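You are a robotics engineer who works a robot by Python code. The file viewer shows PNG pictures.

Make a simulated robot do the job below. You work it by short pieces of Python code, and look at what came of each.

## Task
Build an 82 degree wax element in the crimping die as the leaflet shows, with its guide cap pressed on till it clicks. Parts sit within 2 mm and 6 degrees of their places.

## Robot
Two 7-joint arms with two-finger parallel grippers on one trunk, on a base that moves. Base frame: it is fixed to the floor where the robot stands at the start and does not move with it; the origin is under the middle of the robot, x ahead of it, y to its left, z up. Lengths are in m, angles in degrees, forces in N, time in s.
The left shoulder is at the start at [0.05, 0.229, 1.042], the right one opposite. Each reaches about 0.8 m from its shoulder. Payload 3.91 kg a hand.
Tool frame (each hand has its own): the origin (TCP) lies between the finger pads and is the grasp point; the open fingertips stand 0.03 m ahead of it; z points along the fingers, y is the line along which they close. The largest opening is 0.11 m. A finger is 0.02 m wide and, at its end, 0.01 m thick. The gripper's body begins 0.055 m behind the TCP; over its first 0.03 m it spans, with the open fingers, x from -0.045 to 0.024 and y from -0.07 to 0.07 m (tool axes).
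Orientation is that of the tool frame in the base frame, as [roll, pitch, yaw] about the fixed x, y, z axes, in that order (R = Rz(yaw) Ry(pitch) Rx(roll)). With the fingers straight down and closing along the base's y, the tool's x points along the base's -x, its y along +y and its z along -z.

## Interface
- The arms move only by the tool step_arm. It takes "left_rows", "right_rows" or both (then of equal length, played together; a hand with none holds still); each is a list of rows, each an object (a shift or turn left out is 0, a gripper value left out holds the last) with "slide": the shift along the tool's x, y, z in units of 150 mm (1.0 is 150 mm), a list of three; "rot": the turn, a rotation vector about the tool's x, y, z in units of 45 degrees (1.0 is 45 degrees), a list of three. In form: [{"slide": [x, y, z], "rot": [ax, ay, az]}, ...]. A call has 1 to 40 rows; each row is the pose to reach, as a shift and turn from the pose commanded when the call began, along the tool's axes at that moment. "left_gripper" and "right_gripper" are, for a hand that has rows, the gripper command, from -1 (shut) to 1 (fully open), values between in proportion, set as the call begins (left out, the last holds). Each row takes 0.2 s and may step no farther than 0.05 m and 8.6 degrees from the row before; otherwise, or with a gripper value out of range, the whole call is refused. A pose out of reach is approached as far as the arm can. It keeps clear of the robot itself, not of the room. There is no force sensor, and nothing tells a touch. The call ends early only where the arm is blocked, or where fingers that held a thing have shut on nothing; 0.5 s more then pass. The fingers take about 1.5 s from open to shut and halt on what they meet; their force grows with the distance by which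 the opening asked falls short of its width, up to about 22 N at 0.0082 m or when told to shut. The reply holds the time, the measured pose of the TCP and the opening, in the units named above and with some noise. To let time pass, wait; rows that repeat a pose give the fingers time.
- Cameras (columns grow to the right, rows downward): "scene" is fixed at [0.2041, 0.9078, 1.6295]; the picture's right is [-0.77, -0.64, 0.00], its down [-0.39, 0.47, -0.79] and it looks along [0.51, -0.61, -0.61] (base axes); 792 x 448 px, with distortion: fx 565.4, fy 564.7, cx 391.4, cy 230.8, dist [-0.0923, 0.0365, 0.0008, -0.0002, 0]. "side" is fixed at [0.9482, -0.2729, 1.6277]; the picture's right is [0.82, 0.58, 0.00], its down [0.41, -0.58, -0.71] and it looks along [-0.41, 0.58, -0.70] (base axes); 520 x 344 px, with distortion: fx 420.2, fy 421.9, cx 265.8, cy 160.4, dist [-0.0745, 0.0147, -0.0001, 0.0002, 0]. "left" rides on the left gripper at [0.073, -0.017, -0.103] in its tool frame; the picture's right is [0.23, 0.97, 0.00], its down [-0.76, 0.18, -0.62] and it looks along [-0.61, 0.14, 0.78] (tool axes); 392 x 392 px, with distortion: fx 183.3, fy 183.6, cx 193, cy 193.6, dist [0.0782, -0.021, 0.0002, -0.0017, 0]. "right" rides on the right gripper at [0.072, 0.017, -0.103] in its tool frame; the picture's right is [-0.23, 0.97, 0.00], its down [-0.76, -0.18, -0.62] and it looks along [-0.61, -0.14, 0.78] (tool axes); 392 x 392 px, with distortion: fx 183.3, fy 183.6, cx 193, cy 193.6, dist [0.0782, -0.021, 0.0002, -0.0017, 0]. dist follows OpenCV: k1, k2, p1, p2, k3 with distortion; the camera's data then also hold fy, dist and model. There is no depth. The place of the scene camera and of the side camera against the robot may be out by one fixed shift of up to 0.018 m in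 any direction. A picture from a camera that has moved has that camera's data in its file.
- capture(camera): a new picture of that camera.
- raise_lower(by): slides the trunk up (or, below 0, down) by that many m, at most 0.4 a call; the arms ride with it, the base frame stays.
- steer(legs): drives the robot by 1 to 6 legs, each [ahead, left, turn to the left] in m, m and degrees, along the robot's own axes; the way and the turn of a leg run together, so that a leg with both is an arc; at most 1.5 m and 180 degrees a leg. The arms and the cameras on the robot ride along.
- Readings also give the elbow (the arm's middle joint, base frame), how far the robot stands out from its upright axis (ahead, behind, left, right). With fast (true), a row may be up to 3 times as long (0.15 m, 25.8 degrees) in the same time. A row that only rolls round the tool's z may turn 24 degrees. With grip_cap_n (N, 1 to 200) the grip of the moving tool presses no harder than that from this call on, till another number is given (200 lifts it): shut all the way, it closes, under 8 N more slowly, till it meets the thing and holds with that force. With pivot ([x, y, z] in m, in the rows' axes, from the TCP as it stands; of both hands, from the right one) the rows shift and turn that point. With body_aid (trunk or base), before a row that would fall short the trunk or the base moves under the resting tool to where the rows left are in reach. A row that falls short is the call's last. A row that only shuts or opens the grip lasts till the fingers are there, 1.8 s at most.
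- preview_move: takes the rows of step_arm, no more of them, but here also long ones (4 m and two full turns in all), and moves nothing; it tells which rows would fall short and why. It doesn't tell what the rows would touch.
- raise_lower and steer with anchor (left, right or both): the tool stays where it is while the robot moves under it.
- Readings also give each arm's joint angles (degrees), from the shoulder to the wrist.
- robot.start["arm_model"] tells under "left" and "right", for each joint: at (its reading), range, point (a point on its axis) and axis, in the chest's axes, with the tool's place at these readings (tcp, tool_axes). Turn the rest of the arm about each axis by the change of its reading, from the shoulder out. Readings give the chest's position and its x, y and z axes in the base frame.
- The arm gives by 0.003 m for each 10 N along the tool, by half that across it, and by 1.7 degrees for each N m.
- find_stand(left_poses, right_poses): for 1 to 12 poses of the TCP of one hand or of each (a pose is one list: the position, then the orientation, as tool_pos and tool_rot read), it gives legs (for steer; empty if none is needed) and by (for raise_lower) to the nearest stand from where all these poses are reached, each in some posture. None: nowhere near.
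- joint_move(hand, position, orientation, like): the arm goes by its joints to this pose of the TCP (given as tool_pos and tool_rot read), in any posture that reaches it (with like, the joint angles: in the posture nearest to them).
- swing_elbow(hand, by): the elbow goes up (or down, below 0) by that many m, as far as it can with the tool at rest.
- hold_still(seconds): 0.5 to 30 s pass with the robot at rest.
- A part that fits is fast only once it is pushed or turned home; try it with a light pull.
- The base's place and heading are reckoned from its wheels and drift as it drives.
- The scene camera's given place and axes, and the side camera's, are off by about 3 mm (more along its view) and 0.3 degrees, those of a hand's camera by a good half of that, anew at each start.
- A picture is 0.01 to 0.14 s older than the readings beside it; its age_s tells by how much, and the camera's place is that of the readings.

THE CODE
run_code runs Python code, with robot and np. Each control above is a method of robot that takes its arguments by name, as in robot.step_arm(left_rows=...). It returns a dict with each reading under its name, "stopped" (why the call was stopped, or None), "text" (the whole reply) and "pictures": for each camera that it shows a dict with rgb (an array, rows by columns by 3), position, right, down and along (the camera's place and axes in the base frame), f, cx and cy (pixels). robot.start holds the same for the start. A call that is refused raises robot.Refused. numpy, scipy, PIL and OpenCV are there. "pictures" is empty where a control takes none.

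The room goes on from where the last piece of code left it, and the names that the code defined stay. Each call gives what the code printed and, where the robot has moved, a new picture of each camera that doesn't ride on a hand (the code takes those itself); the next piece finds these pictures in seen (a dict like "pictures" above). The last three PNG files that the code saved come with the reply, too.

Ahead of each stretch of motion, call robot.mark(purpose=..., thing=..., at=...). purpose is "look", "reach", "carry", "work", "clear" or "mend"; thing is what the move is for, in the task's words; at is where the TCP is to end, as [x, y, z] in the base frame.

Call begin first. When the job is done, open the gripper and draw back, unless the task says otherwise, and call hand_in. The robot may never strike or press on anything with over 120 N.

Request:
begin()

```text
The code runs in /workdir/runs/start0.
time: 0.0
left_tool_pos: [0.3368, 0.2459, 1.1409]
left_tool_rot: [179.9, 0.0, -179.9]
left_finger_gap: 0.1101
left_joint angles: [-10.6, 136.9, 43.7, 103.9, 141.6, -98.5, 41.5]
left_elbow: [0.1072, 0.4286, 1.2724]
right_tool_pos: [0.415, -0.0436, 1.1642]
right_tool_rot: [179.9, -0.1, 180.0]
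right_finger_gap: 0.11
right_joint angles: [124.5, 14.0, -80.2, 72.8, -60.6, 115.2, -111.5]
right_elbow: [0.3007, -0.2844, 1.2181]
trunk travel left (down, up): [-0.262, 0.241]
robot x, y, heading: [0.0024, -0.0012, 0.1]
stands out: [0.459, 0.295, 0.505, 0.352]
chest position: [-0.0013, 0.0005, 1.0427]
chest axes: [[1.0, 0.0, 0.0], [0.0, 1.0, 0.0], [0.0, 0.0, 1.0]]
at 0 s; pictures: scene, side
```

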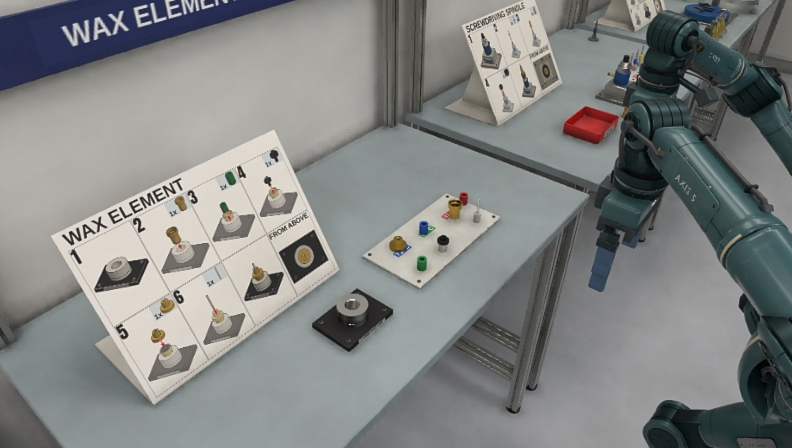

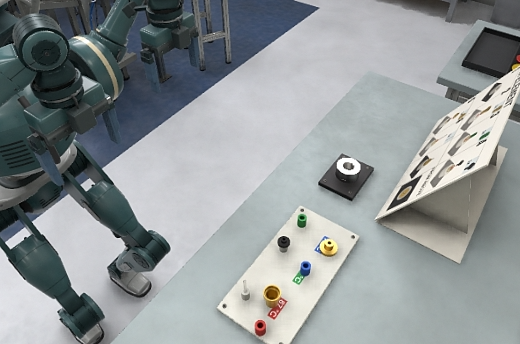

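```python
import cv2, numpy as np
from PIL import Image
print(robot.start.keys())
P=robot.start['pictures']
for k,v in P.items():
    print(k,{a:(b if a!='rgb' else b.shape) for a,b in v.items()})
print(robot.start['arm_model'])
def crop(im,x0,y0,x1,y1,s,name):
    c=cv2.resize(im[y0:y1,x0:x1],None,fx=s,fy=s,interpolation=cv2.INTER_CUBIC)
    Image.fromarray(c).save(name); return c
crop(P['scene']['rgb'],40,120,350,410,4,'a.png')
crop(P['scene']['rgb'],300,180,510,360,6,'b.png')
crop(P['side']['rgb'],210,140,390,344,6,'c.png')
```

```text
dict_keys(['stopped', 'text', 'time', 'left_tool_pos', 'left_tool_rot', 'left_finger_gap', 'left_joint angles', 'left_elbow', 'right_tool_pos', 'right_tool_rot', 'right_finger_gap', 'right_joint angles', 'right_elbow', 'trunk travel left (down, up)', 'robot x, y, heading', 'stands out', 'chest position', 'chest axes', 'pictures', 'arm_model'])
scene {'position': array([0.2041, 0.9078, 1.6295]), 'right': array([-0.7687, -0.6396,  0.    ]), 'down': array([-0.3884,  0.4667, -0.7946]), 'along': array([ 0.5082, -0.6108, -0.6072]), 'f': 565.4, 'cx': 391.4, 'cy': 230.8, 'fy': 564.7, 'dist': array([-0.0923,  0.0365,  0.0008, -0.0002,  0.    ]), 'model': 'radial', 'age_s': 0.082, 'rgb': (448, 792, 3)}
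right {'position': array([ 0.3423, -0.0251,  1.2671]), 'right': array([0.2278, 0.9737, 0.001 ]), 'down': array([ 0.7609, -0.1786,  0.6239]), 'along': array([ 0.6076, -0.1413, -0.7816]), 'f': 183.3, 'cx': 193.0, 'cy': 193.6, 'fy': 183.6, 'dist': array([ 0.0782, -0.021 ,  0.0002, -0.0017,  0.    ]), 'model': 'radial', 'age_s': 0.083, 'rgb': (392, 392, 3)}
left {'position': array([0.2648, 0.2297, 1.243 ]), 'right': array([-2.280e-01,  9.737e-01,  4.000e-04]), 'down': array([0.7608, 0.1778, 0.6241]), 'along': array([ 0.6076,  0.1427, -0.7813]), 'f': 183.3, 'cx': 193.0, 'cy': 193.6, 'fy': 183.6, 'dist': array([ 0.0782, -0.021 ,  0.0002, -0.0017,  0.    ]), 'model': 'radial', 'age_s': 0.074, 'rgb': (392, 392, 3)}
side {'position': array([ 0.9482, -0.2729,  1.6277]), 'right': array([0.8169, 0.5767, 0.    ]), 'down': array([ 0.4065, -0.5758, -0.7093]), 'along': array([-0.4091,  0.5795, -0.7049]), 'f': 420.2, 'cx': 265.8, 'cy': 160.4, 'fy': 421.9, 'dist': array([-0.0745,  0.0147, -0.0001,  0.0002,  0.    ]), 'model': 'radial', 'age_s': 0.087, 'rgb': (344, 520, 3)}
{'left': {'at': [-10.64, 136.88, 43.7, 103.95, 141.65, -98.49, 41.48], 'range': [[-66.0, 170.0], [-23.0, 147.0], [-147.0, 147.0], [2.0, 144.0], [-164.0, 164.0], [-115.0, 115.0], [-172.0, 172.0]], 'point': [[0.05, 0.1646, 0.0], [0.05, 0.229, 0.0], [0.0625, 0.2926, 0.0667], [0.1077, 0.4308, 0.229], [0.1854, 0.3788, 0.2587], [0.3367, 0.2454, 0.2889], [0.3367, 0.2454, 0.2339]], 'axis': [[0.0, -1.0, 0.0], [0.9828, 0.0, -0.1846], [-0.1348, -0.6835, -0.7174], [0.5877, 0.5277, -0.6132], [-0.7417, 0.6542, -0.1479], [-0.6614, -0.75, -0.0005], [-0.0006, -0.0002, 1.0]], 'slides': [False, False, False, False, False, False, False], 'tcp': [0.3368, 0.2454, 0.0989], 'tool_axes': [[-1.0, -0.0012, -0.0006], [-0.0012, 1.0, 0.0002], [0.0006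, 0.0002, -1.0]]}, 'right': {'at': [124.49, 14.01, -80.18, 72.83, -60.65, 115.16, -111.49], 'range': [[-66.0, 170.0], [-23.0, 147.0], [-147.0, 147.0], [2.0, 144.0], [-164.0, 164.0], [-115.0, 115.0], [-172.0, 172.0]], 'point': [[0.05, -0.1646, 0.0], [0.05, -0.229, 0.0], [0.1244, -0.2515, 0.0511], [0.2999, -0.2849, 0.1758], [0.3464, -0.2144, 0.2256], [0.4141, -0.0426, 0.3124], [0.4141, -0.0426, 0.2574]], 'axis': [[0.0, -1.0, 0.0], [0.5663, 0.0, -0.8242], [0.7997, -0.2421, 0.5494], [-0.592, -0.1656, 0.7887], [0.3316, 0.8419, 0.4256], [-0.9304, 0.3665, 0.0], [0.0002, 0.0004, -1.0]], 'slides': [False, False, False, False, False, False, False], 'tcp': [0.4141, -0.0425, 0.1224], 'tool_axes': [[-1.0, 0.0001, -0.0002], [0.0001, 1.0, 0.0004], [0.0002, 0.0004, -1.0]]}}
at 0 s; pictures: a.png, b.png, c.png
```

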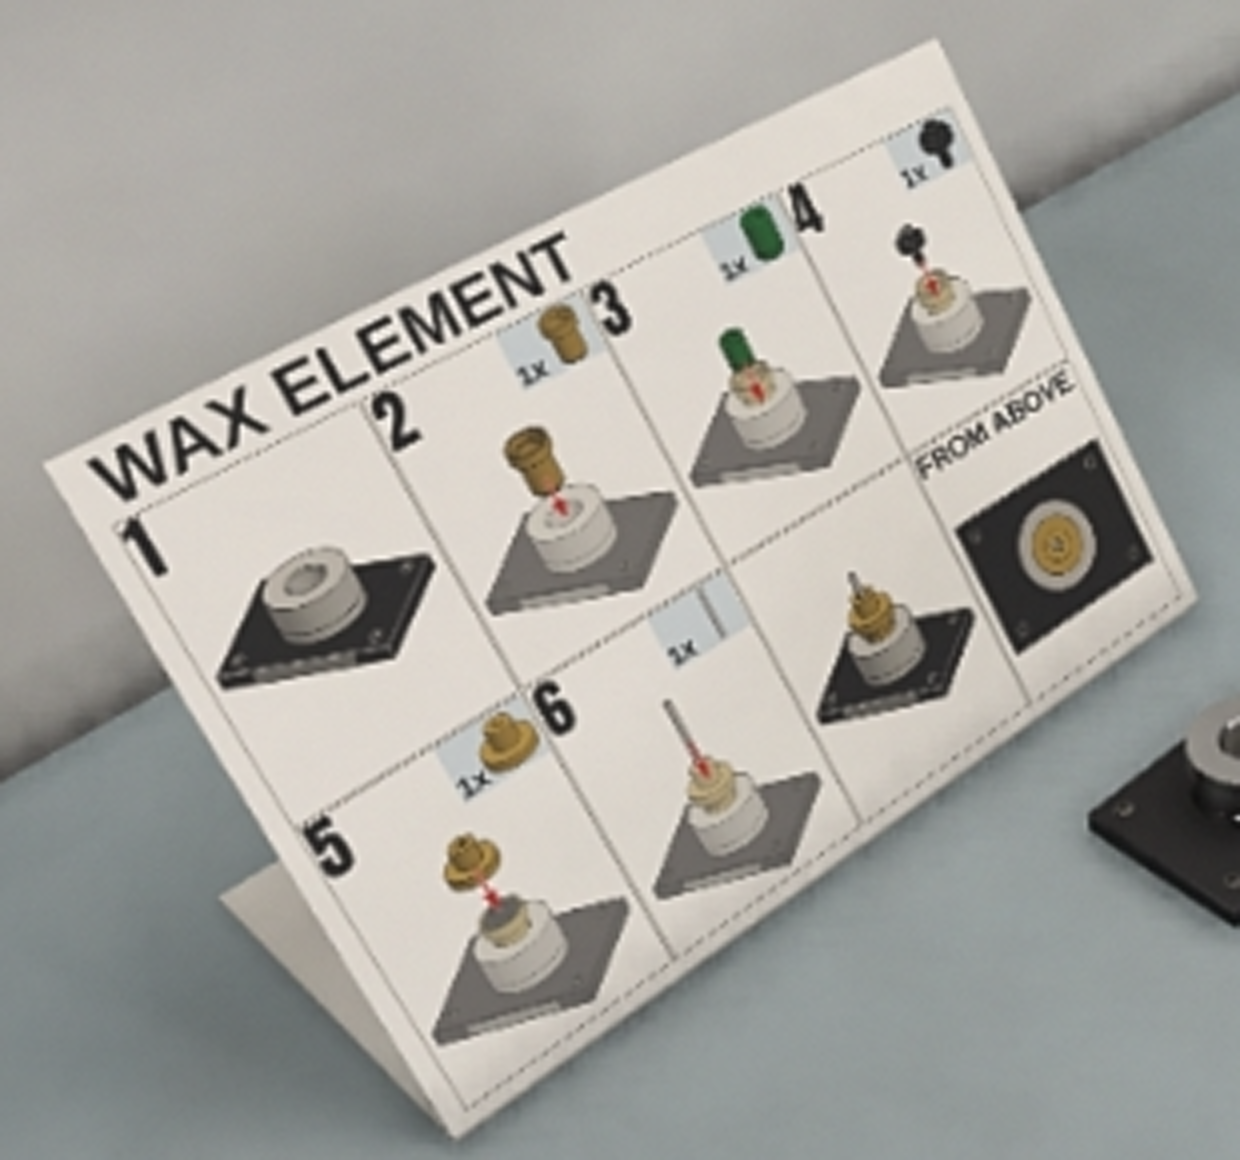

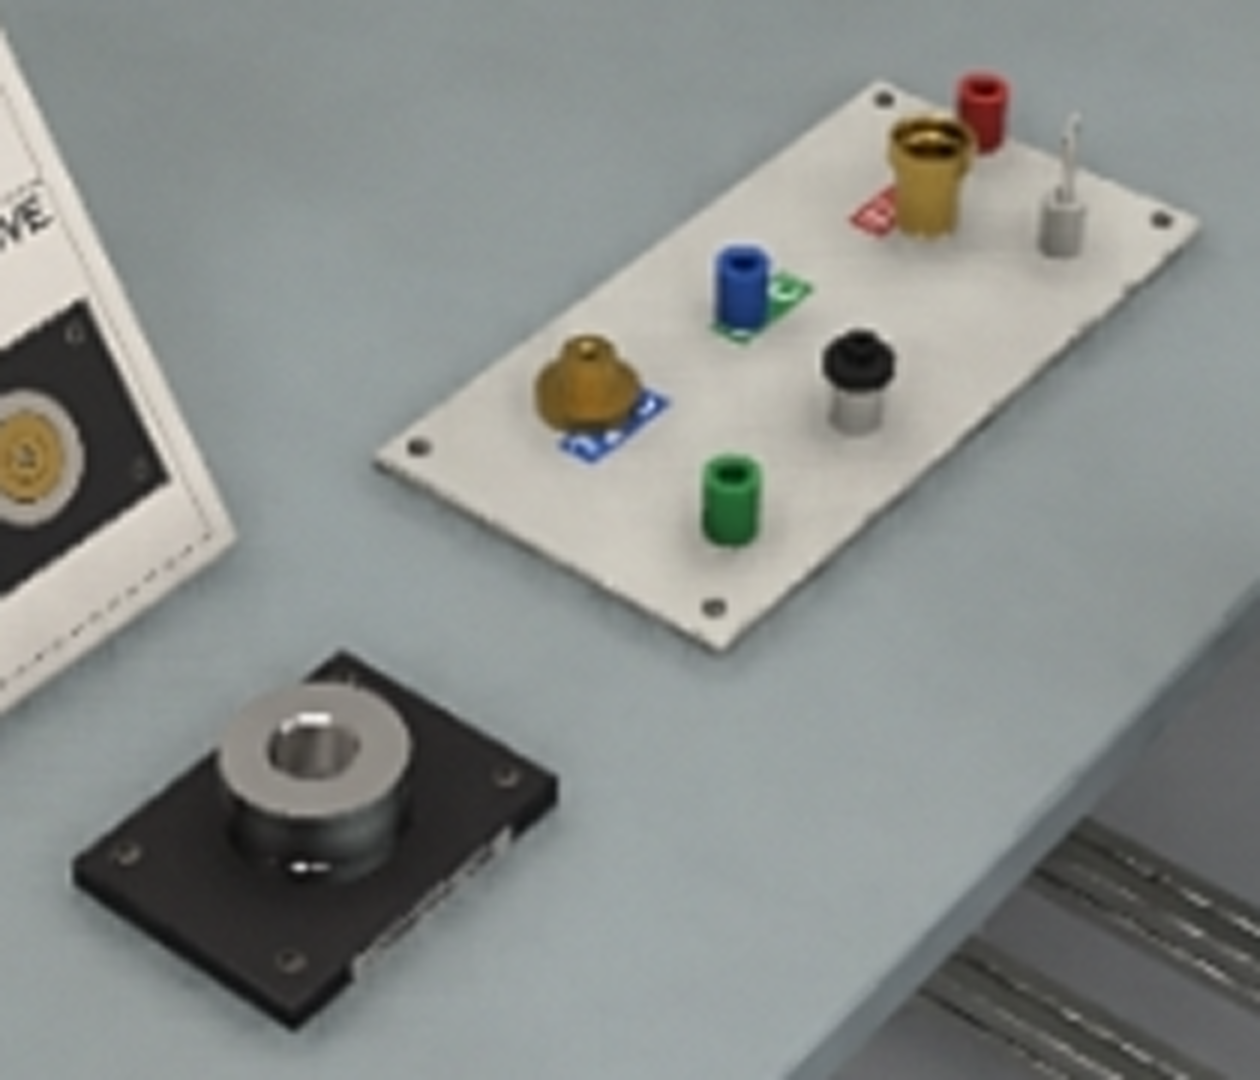

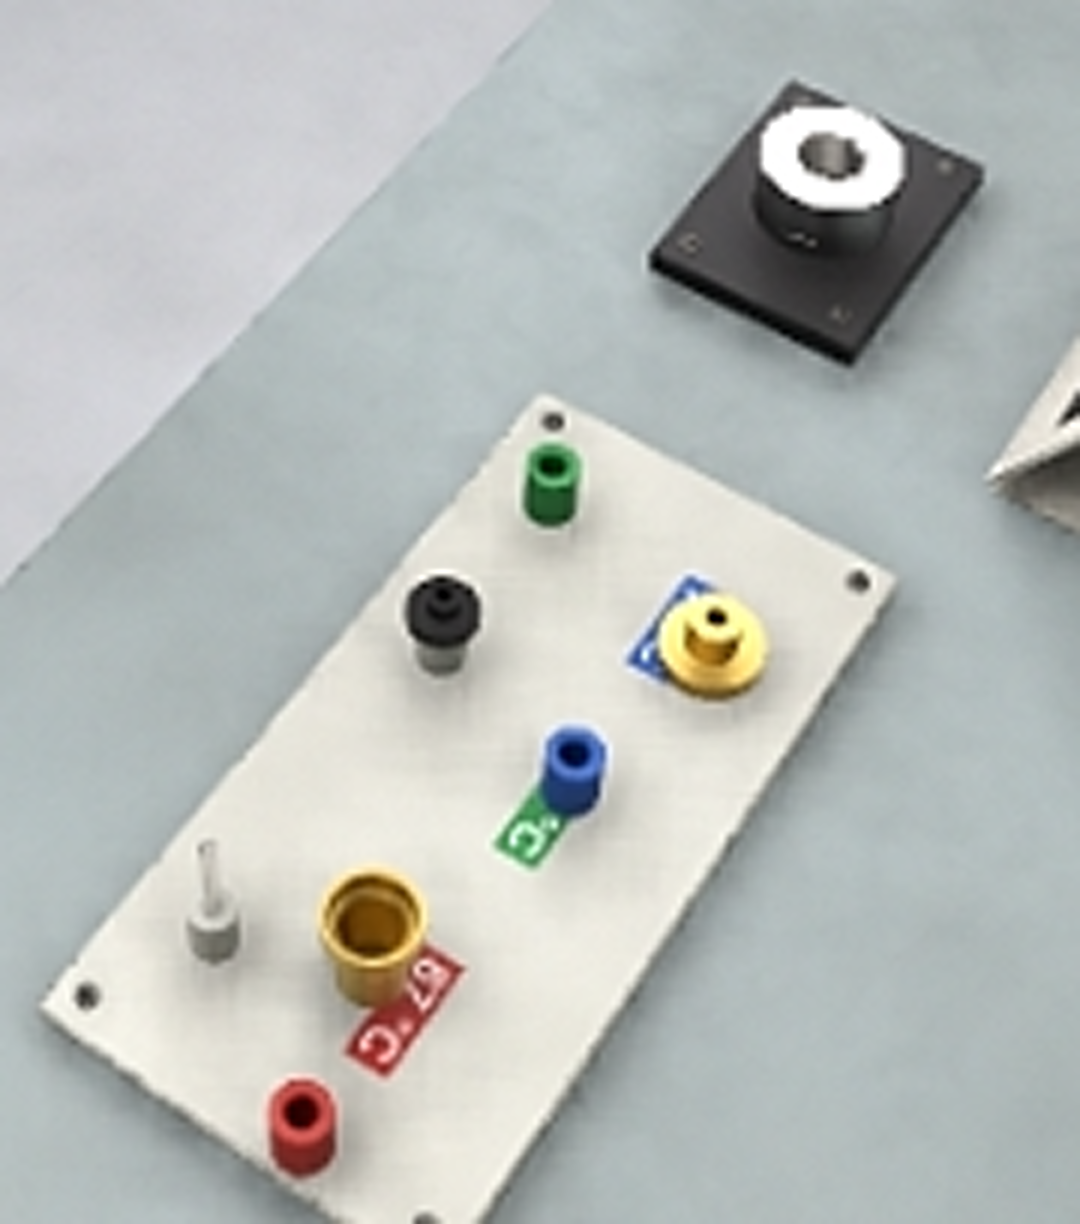

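```python
from scipy.spatial.transform import Rotation as Rot
from scipy.optimize import least_squares
def Kmat(c): return np.array([[c['f'],0,c['cx']],[0,c['fy'],c['cy']],[0,0,1.]])
def Rcam(c):
    M=np.array([c['right'],c['down'],c['along']]).T
    U,_,Vt=np.linalg.svd(M); return U@Vt
def ray(c,u,v):
    p=cv2.undistortPointsIter(np.array([[[u,v]]],float),Kmat(c),np.array(c['dist'],float),None,None,(3,50,1e-9))[0,0]
    d=Rcam(c)@np.array([p[0],p[1],1]); return np.array(c['position']),d/np.linalg.norm(d)
def proj(c,X):
    X=np.atleast_2d(np.array(X,float)); Y=(X-c['position'])@Rcam(c)
    return cv2.projectPoints(Y.reshape(-1,1,3),np.zeros(3),np.zeros(3),Kmat(c),np.array(c['dist'],float))[0].reshape(-1,2)
def tri(obs):
    A=np.zeros((3,3));b=np.zeros(3);rs=[]
    for c,u,v in obs:
        o,d=ray(c,u,v);M=np.eye(3)-np.outer(d,d);A+=M;b+=M@o;rs.append((o,M))
    X=np.linalg.solve(A,b); return X,[float(np.linalg.norm(M@(X-o))) for o,M in rs]
def onz(c,u,v,z):
    o,d=ray(c,u,v); return o+d*(z-o[2])/d[2]
np.set_printoptions(precision=4,suppress=True)
S=P['scene'];D=P['side']
sb=lambda x,y:(S,300+(x+.5)/6-.5,180+(y+.5)/6-.5)
dc=lambda x,y:(D,210+(x+.5)/6-.5,140+(y+.5)/6-.5)
pts={'die':((314,746),(831,156)),'green':((732,472),(553,465)),'blue':((742,260),(576,751)),'red':((983,86),(301,1110)),
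'cup':((931,140),(373,916)),'boot':((859,341),(443,594)),'cap':((589,349),(716,616)),'pin':((1074,118),(207,847)),'pinbase':((1064,200),(213,915)),
'h1':((714,607),(553,421)),'h2':((419,447),(859,581)),'h3':((1161,219),(87,995)),'d1':((126,852),(944,165)),'d2':((506,775),(689,242)),'corner':((235,538),(988,482))}
W={}
for k,(a,b) in pts.items():
    W[k],e=tri([sb(*a),dc(*b)]);print(k,W[k],np.round(e,4))
Image.fromarray(cv2.resize(np.hstack([P['left']['rgb'],P['right']['rgb']]),None,fx=2,fy=2,interpolation=cv2.INTER_CUBIC)).save('a.png')
```

```text
die [0.7098 0.4049 0.9242] [0.0024 0.0024]
green [0.6973 0.219  0.9158] [0.0025 0.0025]
blue [0.7644 0.125  0.9164] [0.0026 0.0026]
red [ 0.7616 -0.0226  0.9162] [0.0025 0.0025]
cup [0.7471 0.0347 0.928 ] [0.0024 0.0024]
boot [0.6993 0.1457 0.9252] [0.0028 0.0028]
cap [0.7753 0.1974 0.9145] [0.0023 0.0023]
pin [0.6999 0.0155 0.9484] [0.0024 0.0024]
pinbase [0.7014 0.0139 0.9107] [0.0022 0.0022]
h1 [0.6778 0.2529 0.8916] [0.0023 0.0023]
h2 [0.8038 0.254  0.8919] [0.0021 0.0021]
h3 [ 0.6797 -0.0227  0.892 ] [0.0025 0.0025]
d1 [0.7411 0.4535 0.8971] [0.003 0.003]
d2 [0.6767 0.3568 0.8964] [0.0028 0.0028]
corner [0.8223 0.3242 0.8873] [0.0027 0.0027]
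at 0 s; pictures: a.png
```

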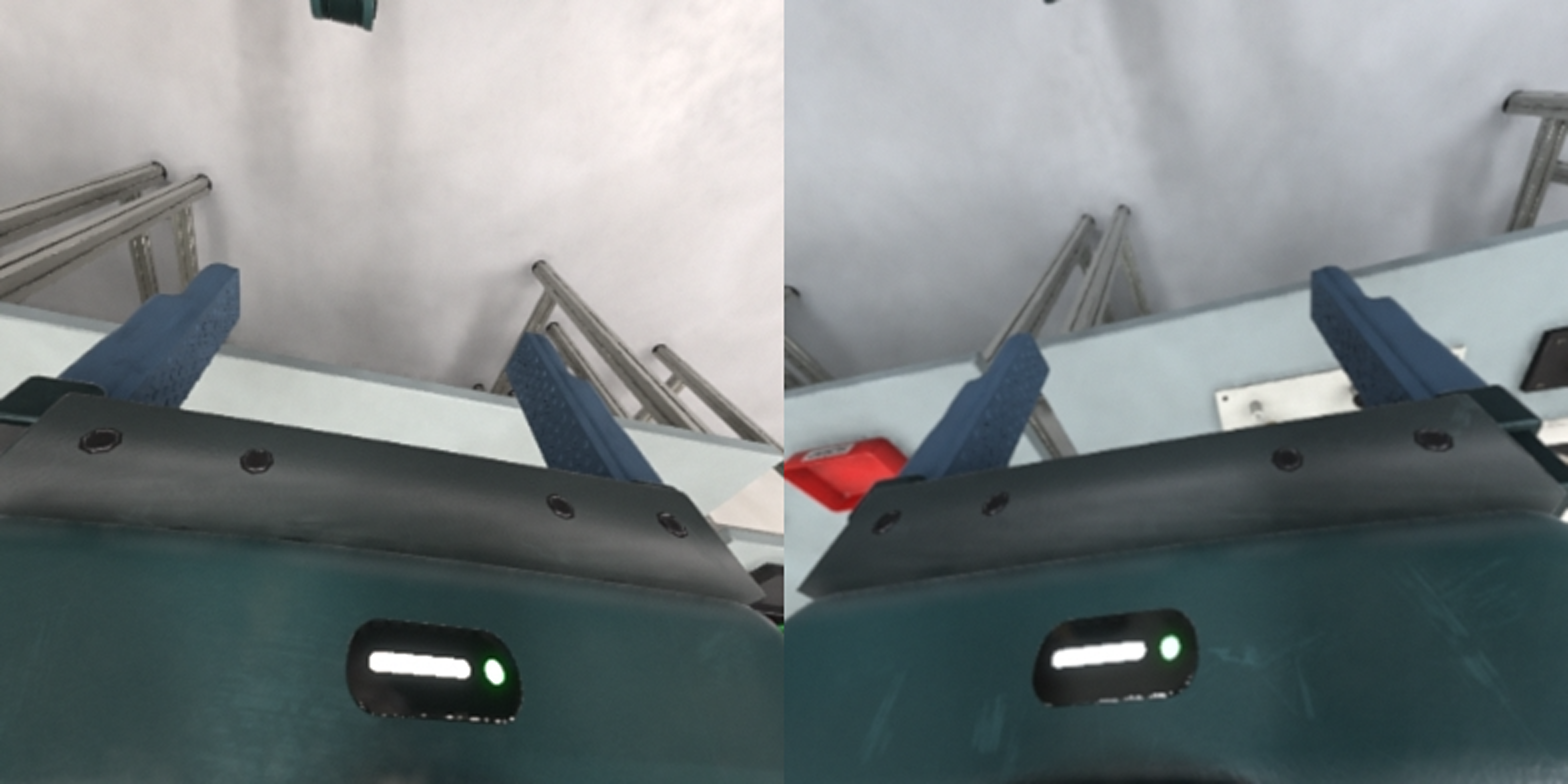

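```python
def avgcap(cam,n=6):
    ims=[];rs=[]
    for i in range(n):
        r=robot.capture(camera=cam);rs.append(r);ims.append(r['pictures'][cam]['rgb'].astype(np.float32))
    c=dict(rs[-1]['pictures'][cam]);c['img']=np.mean(ims,0);c['rgb']=np.clip(c['img']+.5,0,255).astype(np.uint8)
    for k in ['position','right','down','along']:
        c[k]=np.mean([r['pictures'][cam][k] for r in rs],0)
    c['rs']=[{k:v for k,v in r.items() if k!='pictures'} for r in rs]
    c['noise']=float(np.std(ims,0).mean())
    return c
S0=avgcap('scene',10);D0=avgcap('side',10)
print(S0['noise'],D0['noise']);print(D0['rs'][-1])
for r in D0['rs']: print(r.get('left_tool_pos'),r.get('left_tool_rot'),r.get('robot x, y, heading'))
sa=lambda x,y:(40+(x+.5)/4-.5,120+(y+.5)/4-.5)
src=np.float32([sa(44,462),sa(936,38),sa(1197,598),sa(457,1138)])
H=cv2.getPerspectiveTransform(src,np.float32([[0,0],[1600,0],[1600,1050],[0,1050]]))
w=cv2.warpPerspective(S0['img'],H,(1600,1050),flags=cv2.INTER_LANCZOS4)
Image.fromarray(np.clip(w,0,255).astype(np.uint8)).save('a.png')
crop(S0['rgb'],380,185,495,280,12,'b.png')
crop(D0['rgb'],230,205,350,340,10,'c.png')
for u,v in [(590,195),(345,447),(395,124)]: print(onz(S0,u,v,0.887))
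for u,v in [(370,72),(112,343)]: print(onz(D0,u,v,0.887))
print('leaflet top',tri([(S0,*sa(936,38)),(D0,497,163)]))
print('leg',onz(S0,513,410,0),onz(S0,533,388,0),'foot',onz(D0,150,290,0),onz(D0,100,340,0))
```

```text
0.7064303755760193 0.7296854257583618
{'stopped': None, 'text': 'taken', 'taken': ''}
None None None
None None None
None None None
None None None
None None None
None None None
None None None
None None None
None None None
None None None
[ 0.5512 -0.2513  0.887 ]
[0.546  0.6022 0.887 ]
[ 1.143  -0.2368  0.887 ]
[0.5602 0.8548 0.887 ]
[ 0.5593 -0.1945  0.887 ]
leaflet top (array([0.9794, 0.3255, 1.1506]), [0.006105520831067661, 0.006105520831067919])
leg [ 0.6121 -0.2262  0.    ] [ 0.6039 -0.3501  0.    ] foot [0.0502 0.1479 0.    ] [ 0.0462 -0.121   0.    ]
at 0 s; pictures: a.png, b.png, c.png
```

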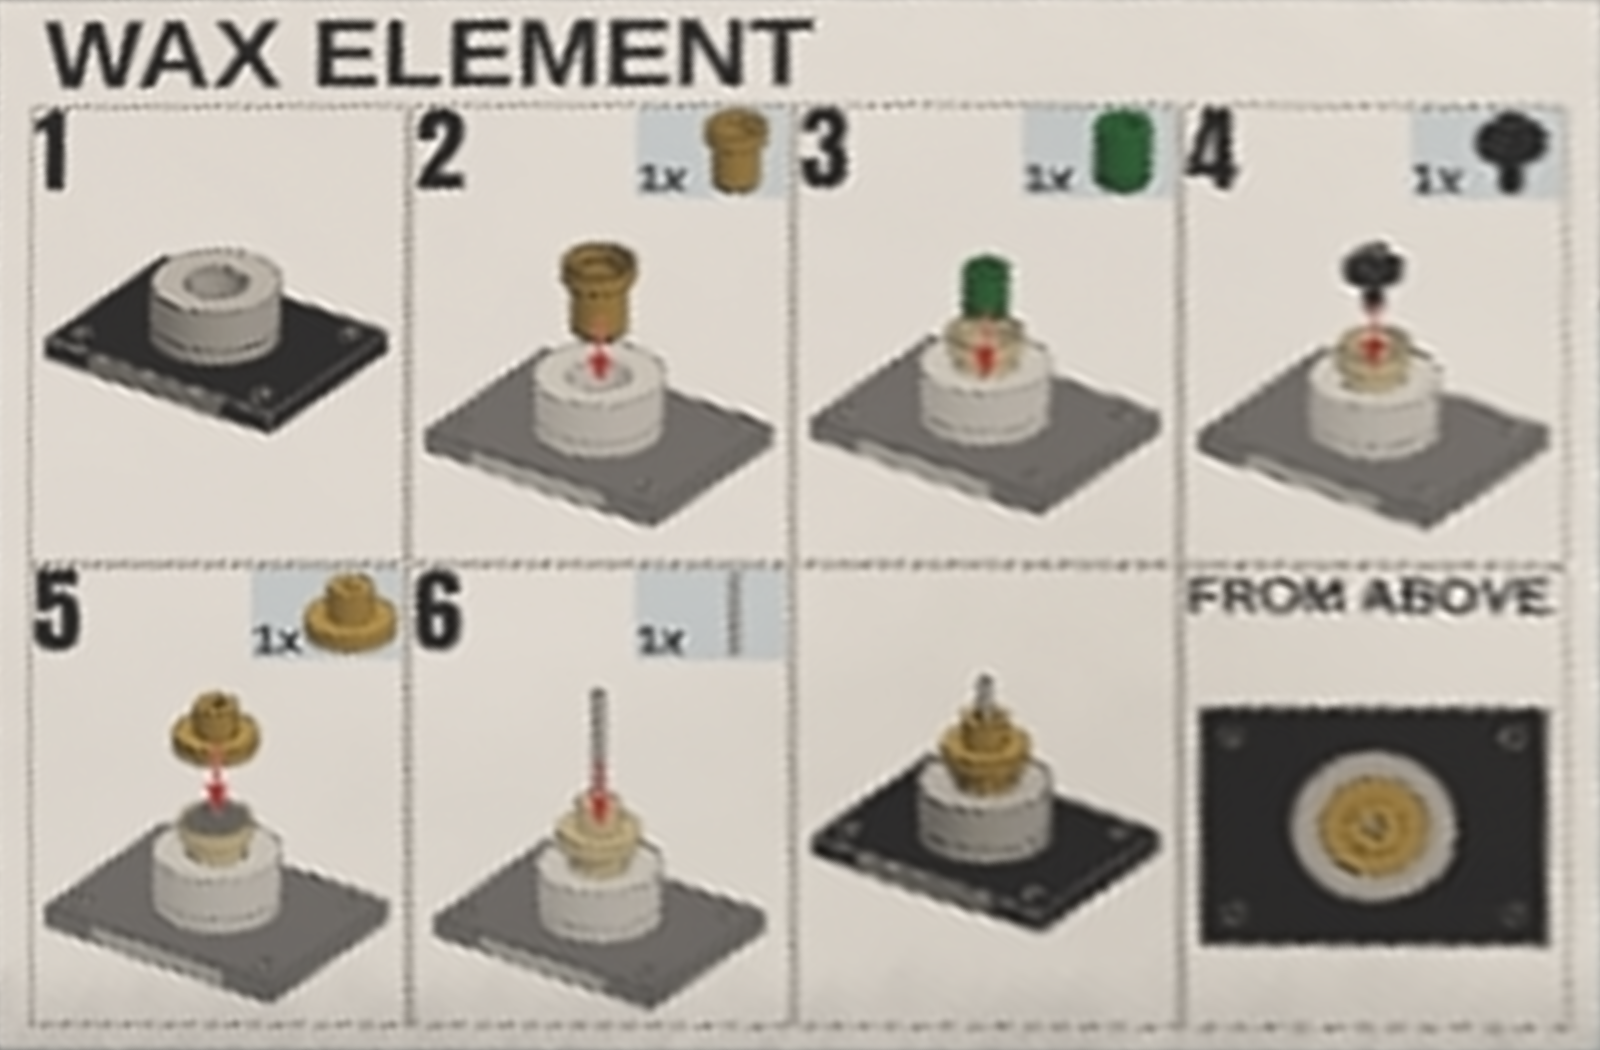

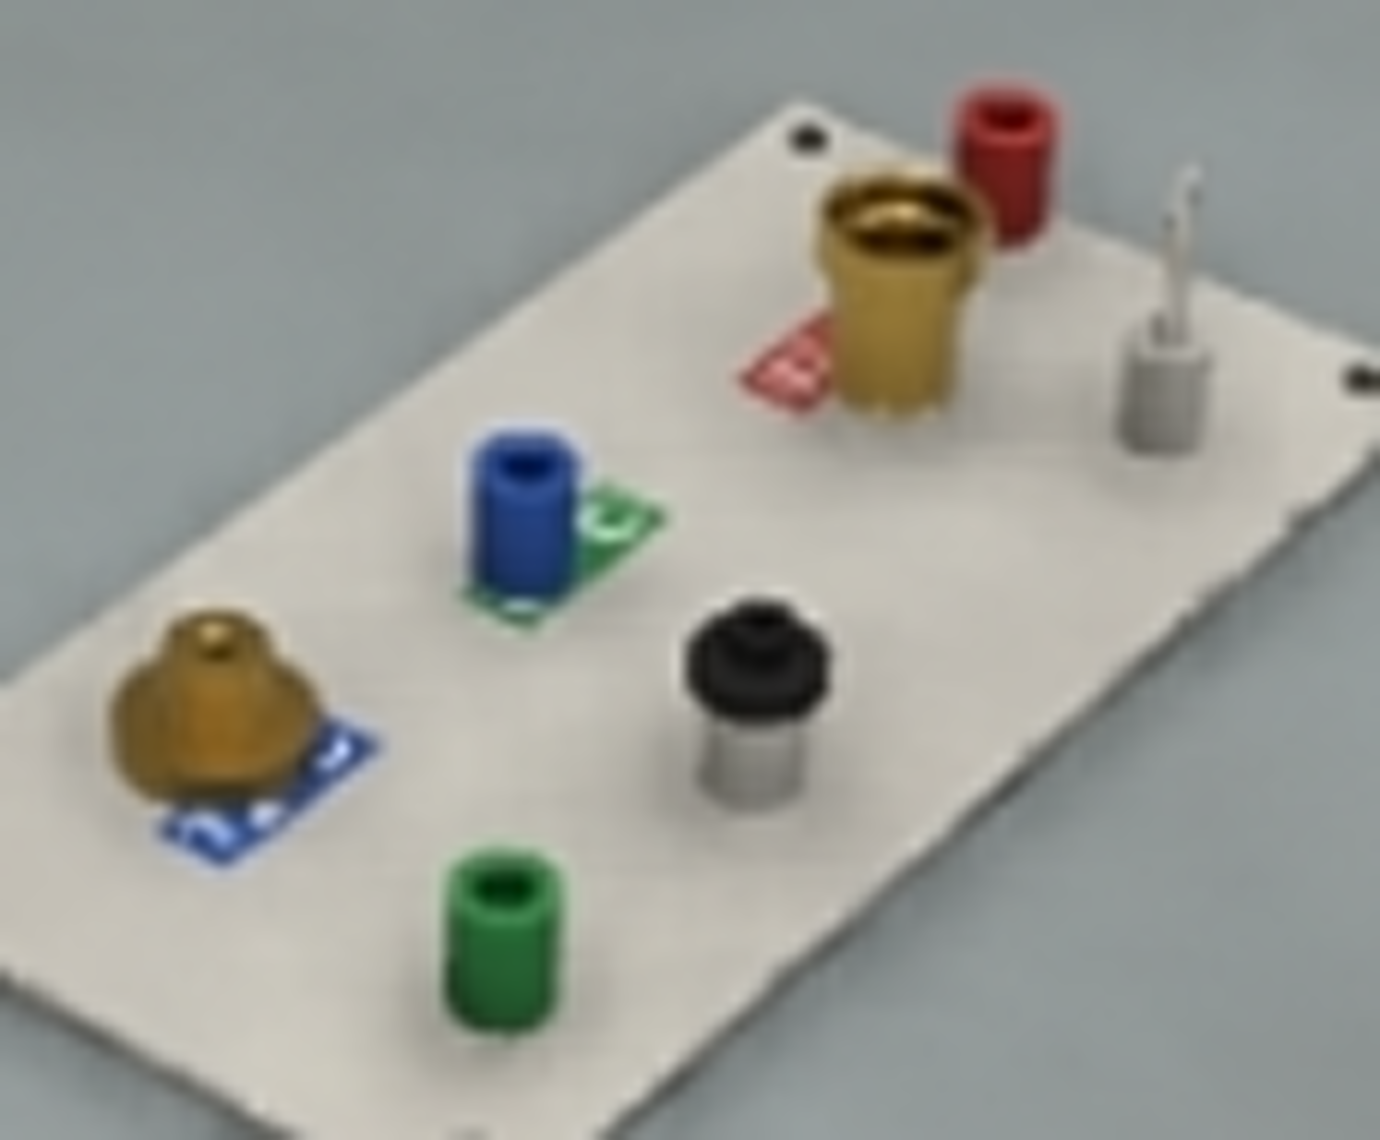

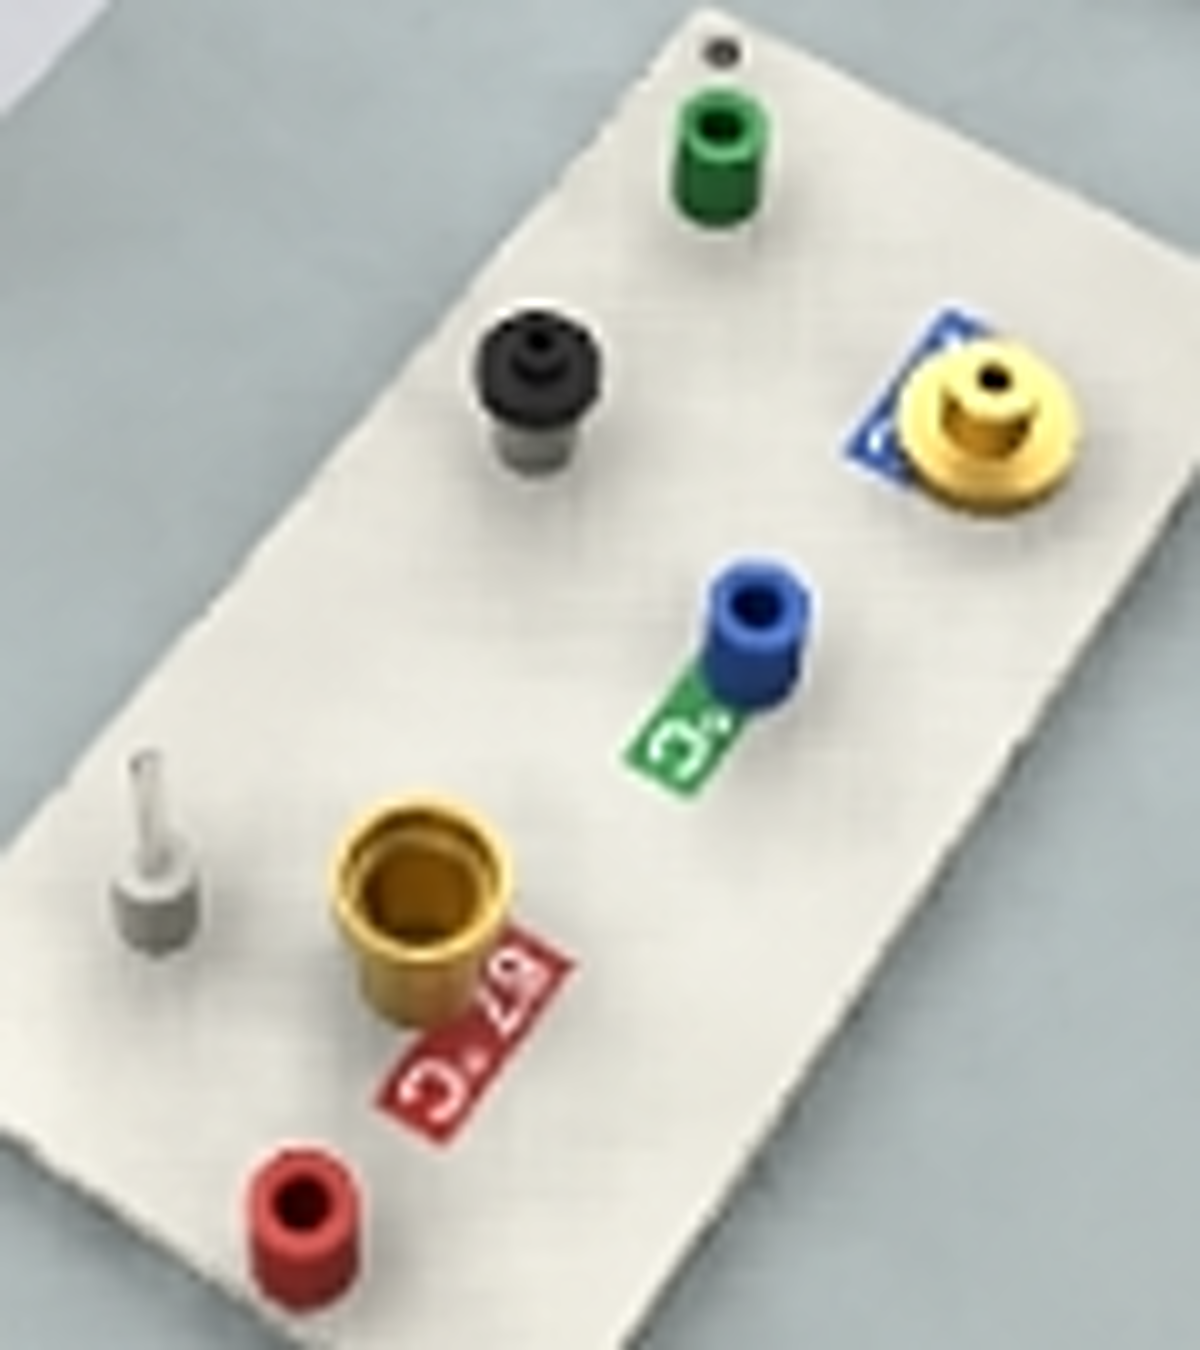

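```python
RD=np.diag([-1.,1,-1])
def Rof(rpy): return Rot.from_euler('xyz',rpy,degrees=True).as_matrix()
def rows_from(p0,R0,poses):
    out=[]
    for p,R in poses:
        out.append({'slide':list(map(float,R0.T@(np.array(p)-p0)/0.15)),'rot':list(map(float,Rot.from_matrix(R0.T@R).as_rotvec(degrees=True)/45))})
    return out
p0=np.array(robot.start['left_tool_pos']);R0=Rof(robot.start['left_tool_rot'])
for sh in [(0.26,-0.13),(0.30,-0.14)]:
    s=np.array([*sh,0]);seq=[]
    for k in ['cup','green','boot','cap','pin']:
        for kk in [k,'die']:
            for z in [1.03,0.935,1.03]: seq.append((np.array([*W[kk][:2],z])-s,RD))
    r=robot.preview_move(left_rows=rows_from(p0,R0,seq[:18]));print(sh,r['text'])
    r=robot.preview_move(left_rows=rows_from(p0,R0,seq[18:]));print(sh,r['text'])
print(robot.find_stand(left_poses=[[*W[k][:2],z,180,0,180] for k in ['cup','green','cap','pin','die'] for z in (0.935,1.03)]))
Ls=[robot.capture(camera='left')['pictures']['left'] for i in range(5)]
for c in Ls: print(c['position'],c['along'],c['right'])
```

```text
(0.26, -0.13) every row is in reach
(0.26, -0.13) every row is in reach
(0.3, -0.14) every row is in reach
(0.3, -0.14) every row is in reach
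{'stopped': None, 'text': 'legs: [[0.3, -0.075, 0.0]]\nby: 0.0', 'legs': [[0.3, -0.075, 0.0]], 'by': 0.0, 'pictures': {}}
[0.2648 0.2297 1.243 ] [ 0.6076  0.1427 -0.7813] [-0.228   0.9737  0.0004]
[0.2648 0.2297 1.243 ] [ 0.6076  0.1427 -0.7813] [-0.228   0.9737  0.0004]
[0.2648 0.2297 1.243 ] [ 0.6076  0.1427 -0.7813] [-0.228   0.9737  0.0004]
[0.2648 0.2297 1.243 ] [ 0.6076  0.1427 -0.7813] [-0.228   0.9737  0.0004]
[0.2648 0.2297 1.243 ] [ 0.6076  0.1427 -0.7813] [-0.228   0.9737  0.0004]
at 0 s; pictures: scene, side
```

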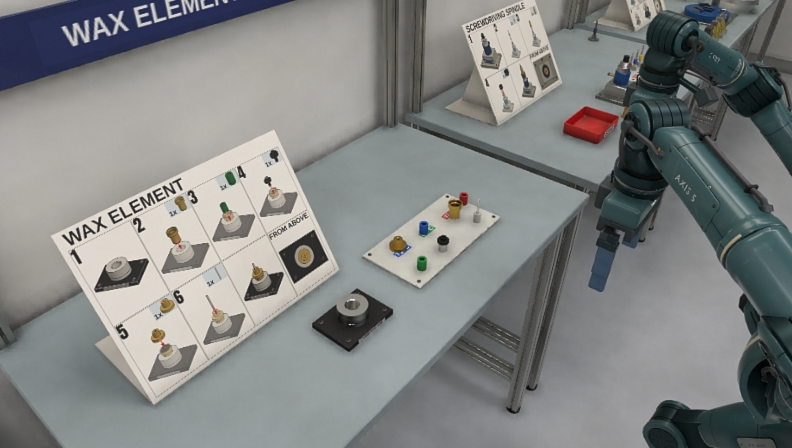

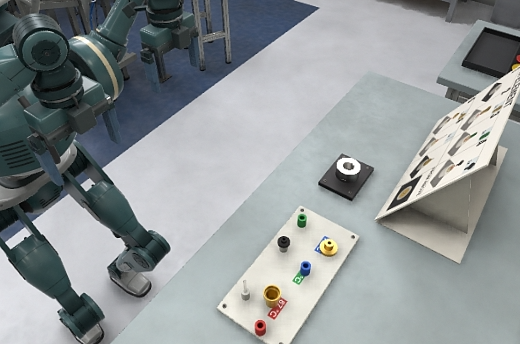

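```python
robot.mark(purpose="reach",thing="brass cup of the wax element",at=[0.627,0.096,1.141])
r=robot.steer(legs=[[0.29,-0.15,0]]);print(r['text']);print(r['pictures'].keys())
last=r
V={}
V['v0']=avgcap('left',4);R0c=avgcap('right',4)
Image.fromarray(cv2.resize(np.hstack([V['v0']['rgb'],R0c['rgb']]),None,fx=2,fy=2,interpolation=cv2.INTER_CUBIC)).save('a.png')
```

```text
time: 2.4
left_tool_pos: [0.6202, 0.0958, 1.1413]
left_tool_rot: [-180.0, 0.0, 180.0]
left_finger_gap: 0.1101
left_joint angles: [-10.6, 136.9, 43.7, 104.0, 141.6, -98.5, 41.5]
left_elbow: [0.3913, 0.2836, 1.2709]
right_tool_pos: [0.6962, -0.1928, 1.1636]
right_tool_rot: [-179.9, -0.1, 179.8]
right_finger_gap: 0.11
right_joint angles: [124.5, 14.0, -80.2, 72.8, -60.7, 115.2, -111.5]
right_elbow: [0.581, -0.4341, 1.2183]
trunk travel left (down, up): [-0.262, 0.241]
robot x, y, heading: [0.2814, -0.1475, -0.0]
stands out: [0.459, 0.295, 0.505, 0.352]
chest position: [0.2813, -0.1485, 1.0422]
chest axes: [[1.0, -0.0036, -0.0003], [0.0036, 1.0, 0.0003], [0.0003, -0.0003, 1.0]]
dict_keys([])
at 2 s; pictures: scene, side, a.png
```

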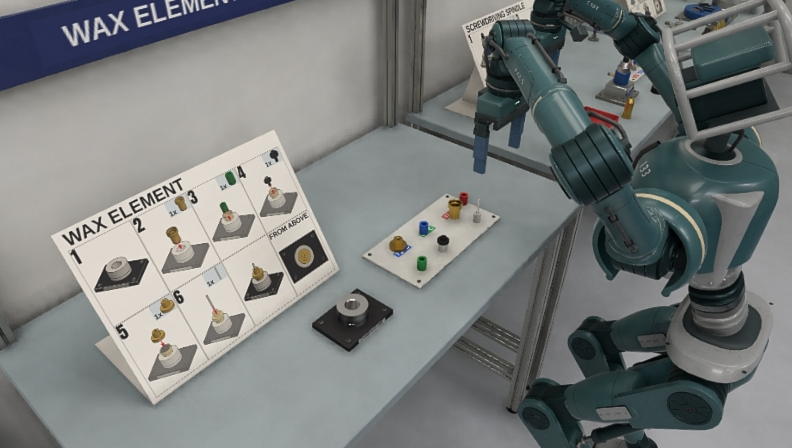

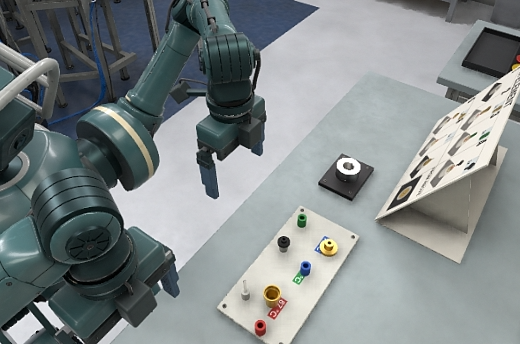

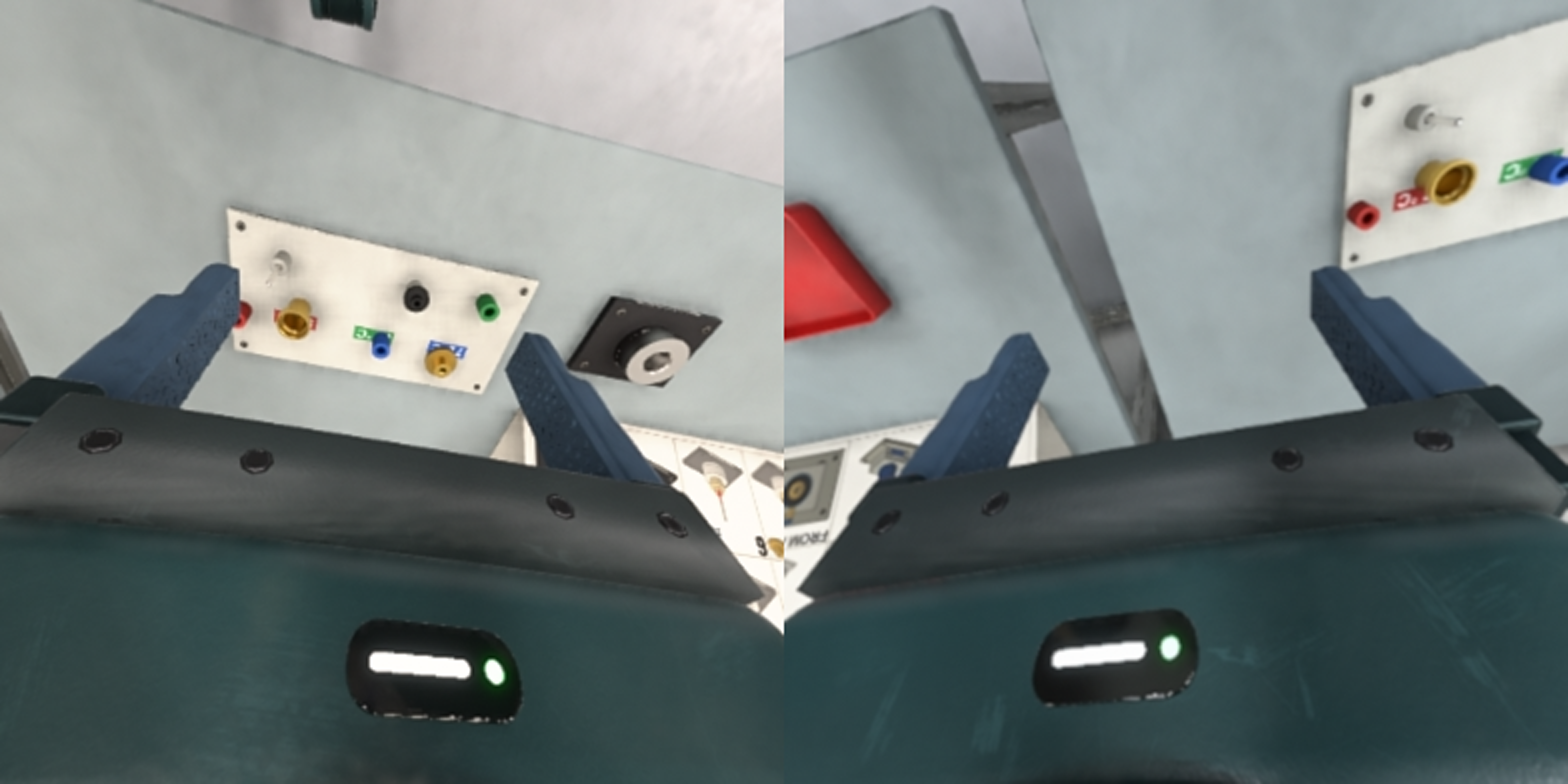

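```python
c=V['v0'];print({k:v for k,v in c.items() if k in('position','right','down','along')});print({k:v for k,v in R0c.items() if k in('position','right','down','along')})
def blob(c,u,v,r=4):
    g=c['img'].mean(2)
    for it in range(3):
        x0,y0=int(round(u)),int(round(v));p=g[y0-r:y0+r+1,x0-r:x0+r+1];yy,xx=np.mgrid[y0-r:y0+r+1,x0-r:x0+r+1]
        m=(xx-u)**2+(yy-v)**2<=r*r;bg=np.percentile(p[m],75);w=np.clip(bg-p-0.25*(bg-p[m].min()),0,None)*m
        u,v=(w*xx).sum()/w.sum(),(w*yy).sum()/w.sum()
    return u,v
hv={'h3':blob(c,120,113,3),'h1':blob(c,262,145,3),'h2':blob(c,238,193,3),'h4':blob(c,122,173,3)}
hr={'h3':blob(R0c,291.5,50,4),'h4':blob(R0c,284.5,129,4)}
for k in hr: print(k,tri([(c,*hv[k]),(R0c,*hr[k])]))
for z in (0.88,0.89,0.90):
    print(z,{k:onz(c,*hv[k],z) for k in hv})
print({k:W[k] for k in ('h1','h2','h3')})
crop(c['rgb'],105,95,370,205,6,'a.png');crop(R0c['rgb'],272,20,392,140,8,'b.png')
```

```text
{'position': array([0.5477, 0.079 , 1.2428]), 'right': array([-0.2243,  0.9745, -0.0007]), 'down': array([0.7617, 0.1758, 0.6236]), 'along': array([ 0.6079,  0.1394, -0.7817])}
{'position': array([ 0.6243, -0.1757,  1.2678]), 'right': array([0.2313, 0.9729, 0.0009]), 'down': array([ 0.7608, -0.1814,  0.623 ]), 'along': array([ 0.6063, -0.1435, -0.7821])}
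h3 (array([ 0.6715, -0.0268,  0.8894]), [3.181157971827608e-05, 3.181157971834935e-05])
h4 (array([ 0.7967, -0.0265,  0.891 ]), [0.00020329033909618645, 0.00020329033909647528])
0.88 {'h3': array([ 0.6748, -0.0296,  0.88  ]), 'h1': array([0.6738, 0.2532, 0.88  ]), 'h2': array([0.8026, 0.2536, 0.88  ]), 'h4': array([ 0.8047, -0.0298,  0.88  ])}
0.89 {'h3': array([ 0.6713, -0.0266,  0.89  ]), 'h1': array([0.6703, 0.2484, 0.89  ]), 'h2': array([0.7955, 0.2488, 0.89  ]), 'h4': array([ 0.7976, -0.0268,  0.89  ])}
0.9 {'h3': array([ 0.6678, -0.0236,  0.9   ]), 'h1': array([0.6668, 0.2436, 0.9   ]), 'h2': array([0.7885, 0.244 , 0.9   ]), 'h4': array([ 0.7905, -0.0238,  0.9   ])}
{'h1': array([0.6778, 0.2529, 0.8916]), 'h2': array([0.8038, 0.254 , 0.8919]), 'h3': array([ 0.6797, -0.0227,  0.892 ])}
at 2 s; pictures: a.png, b.png
```

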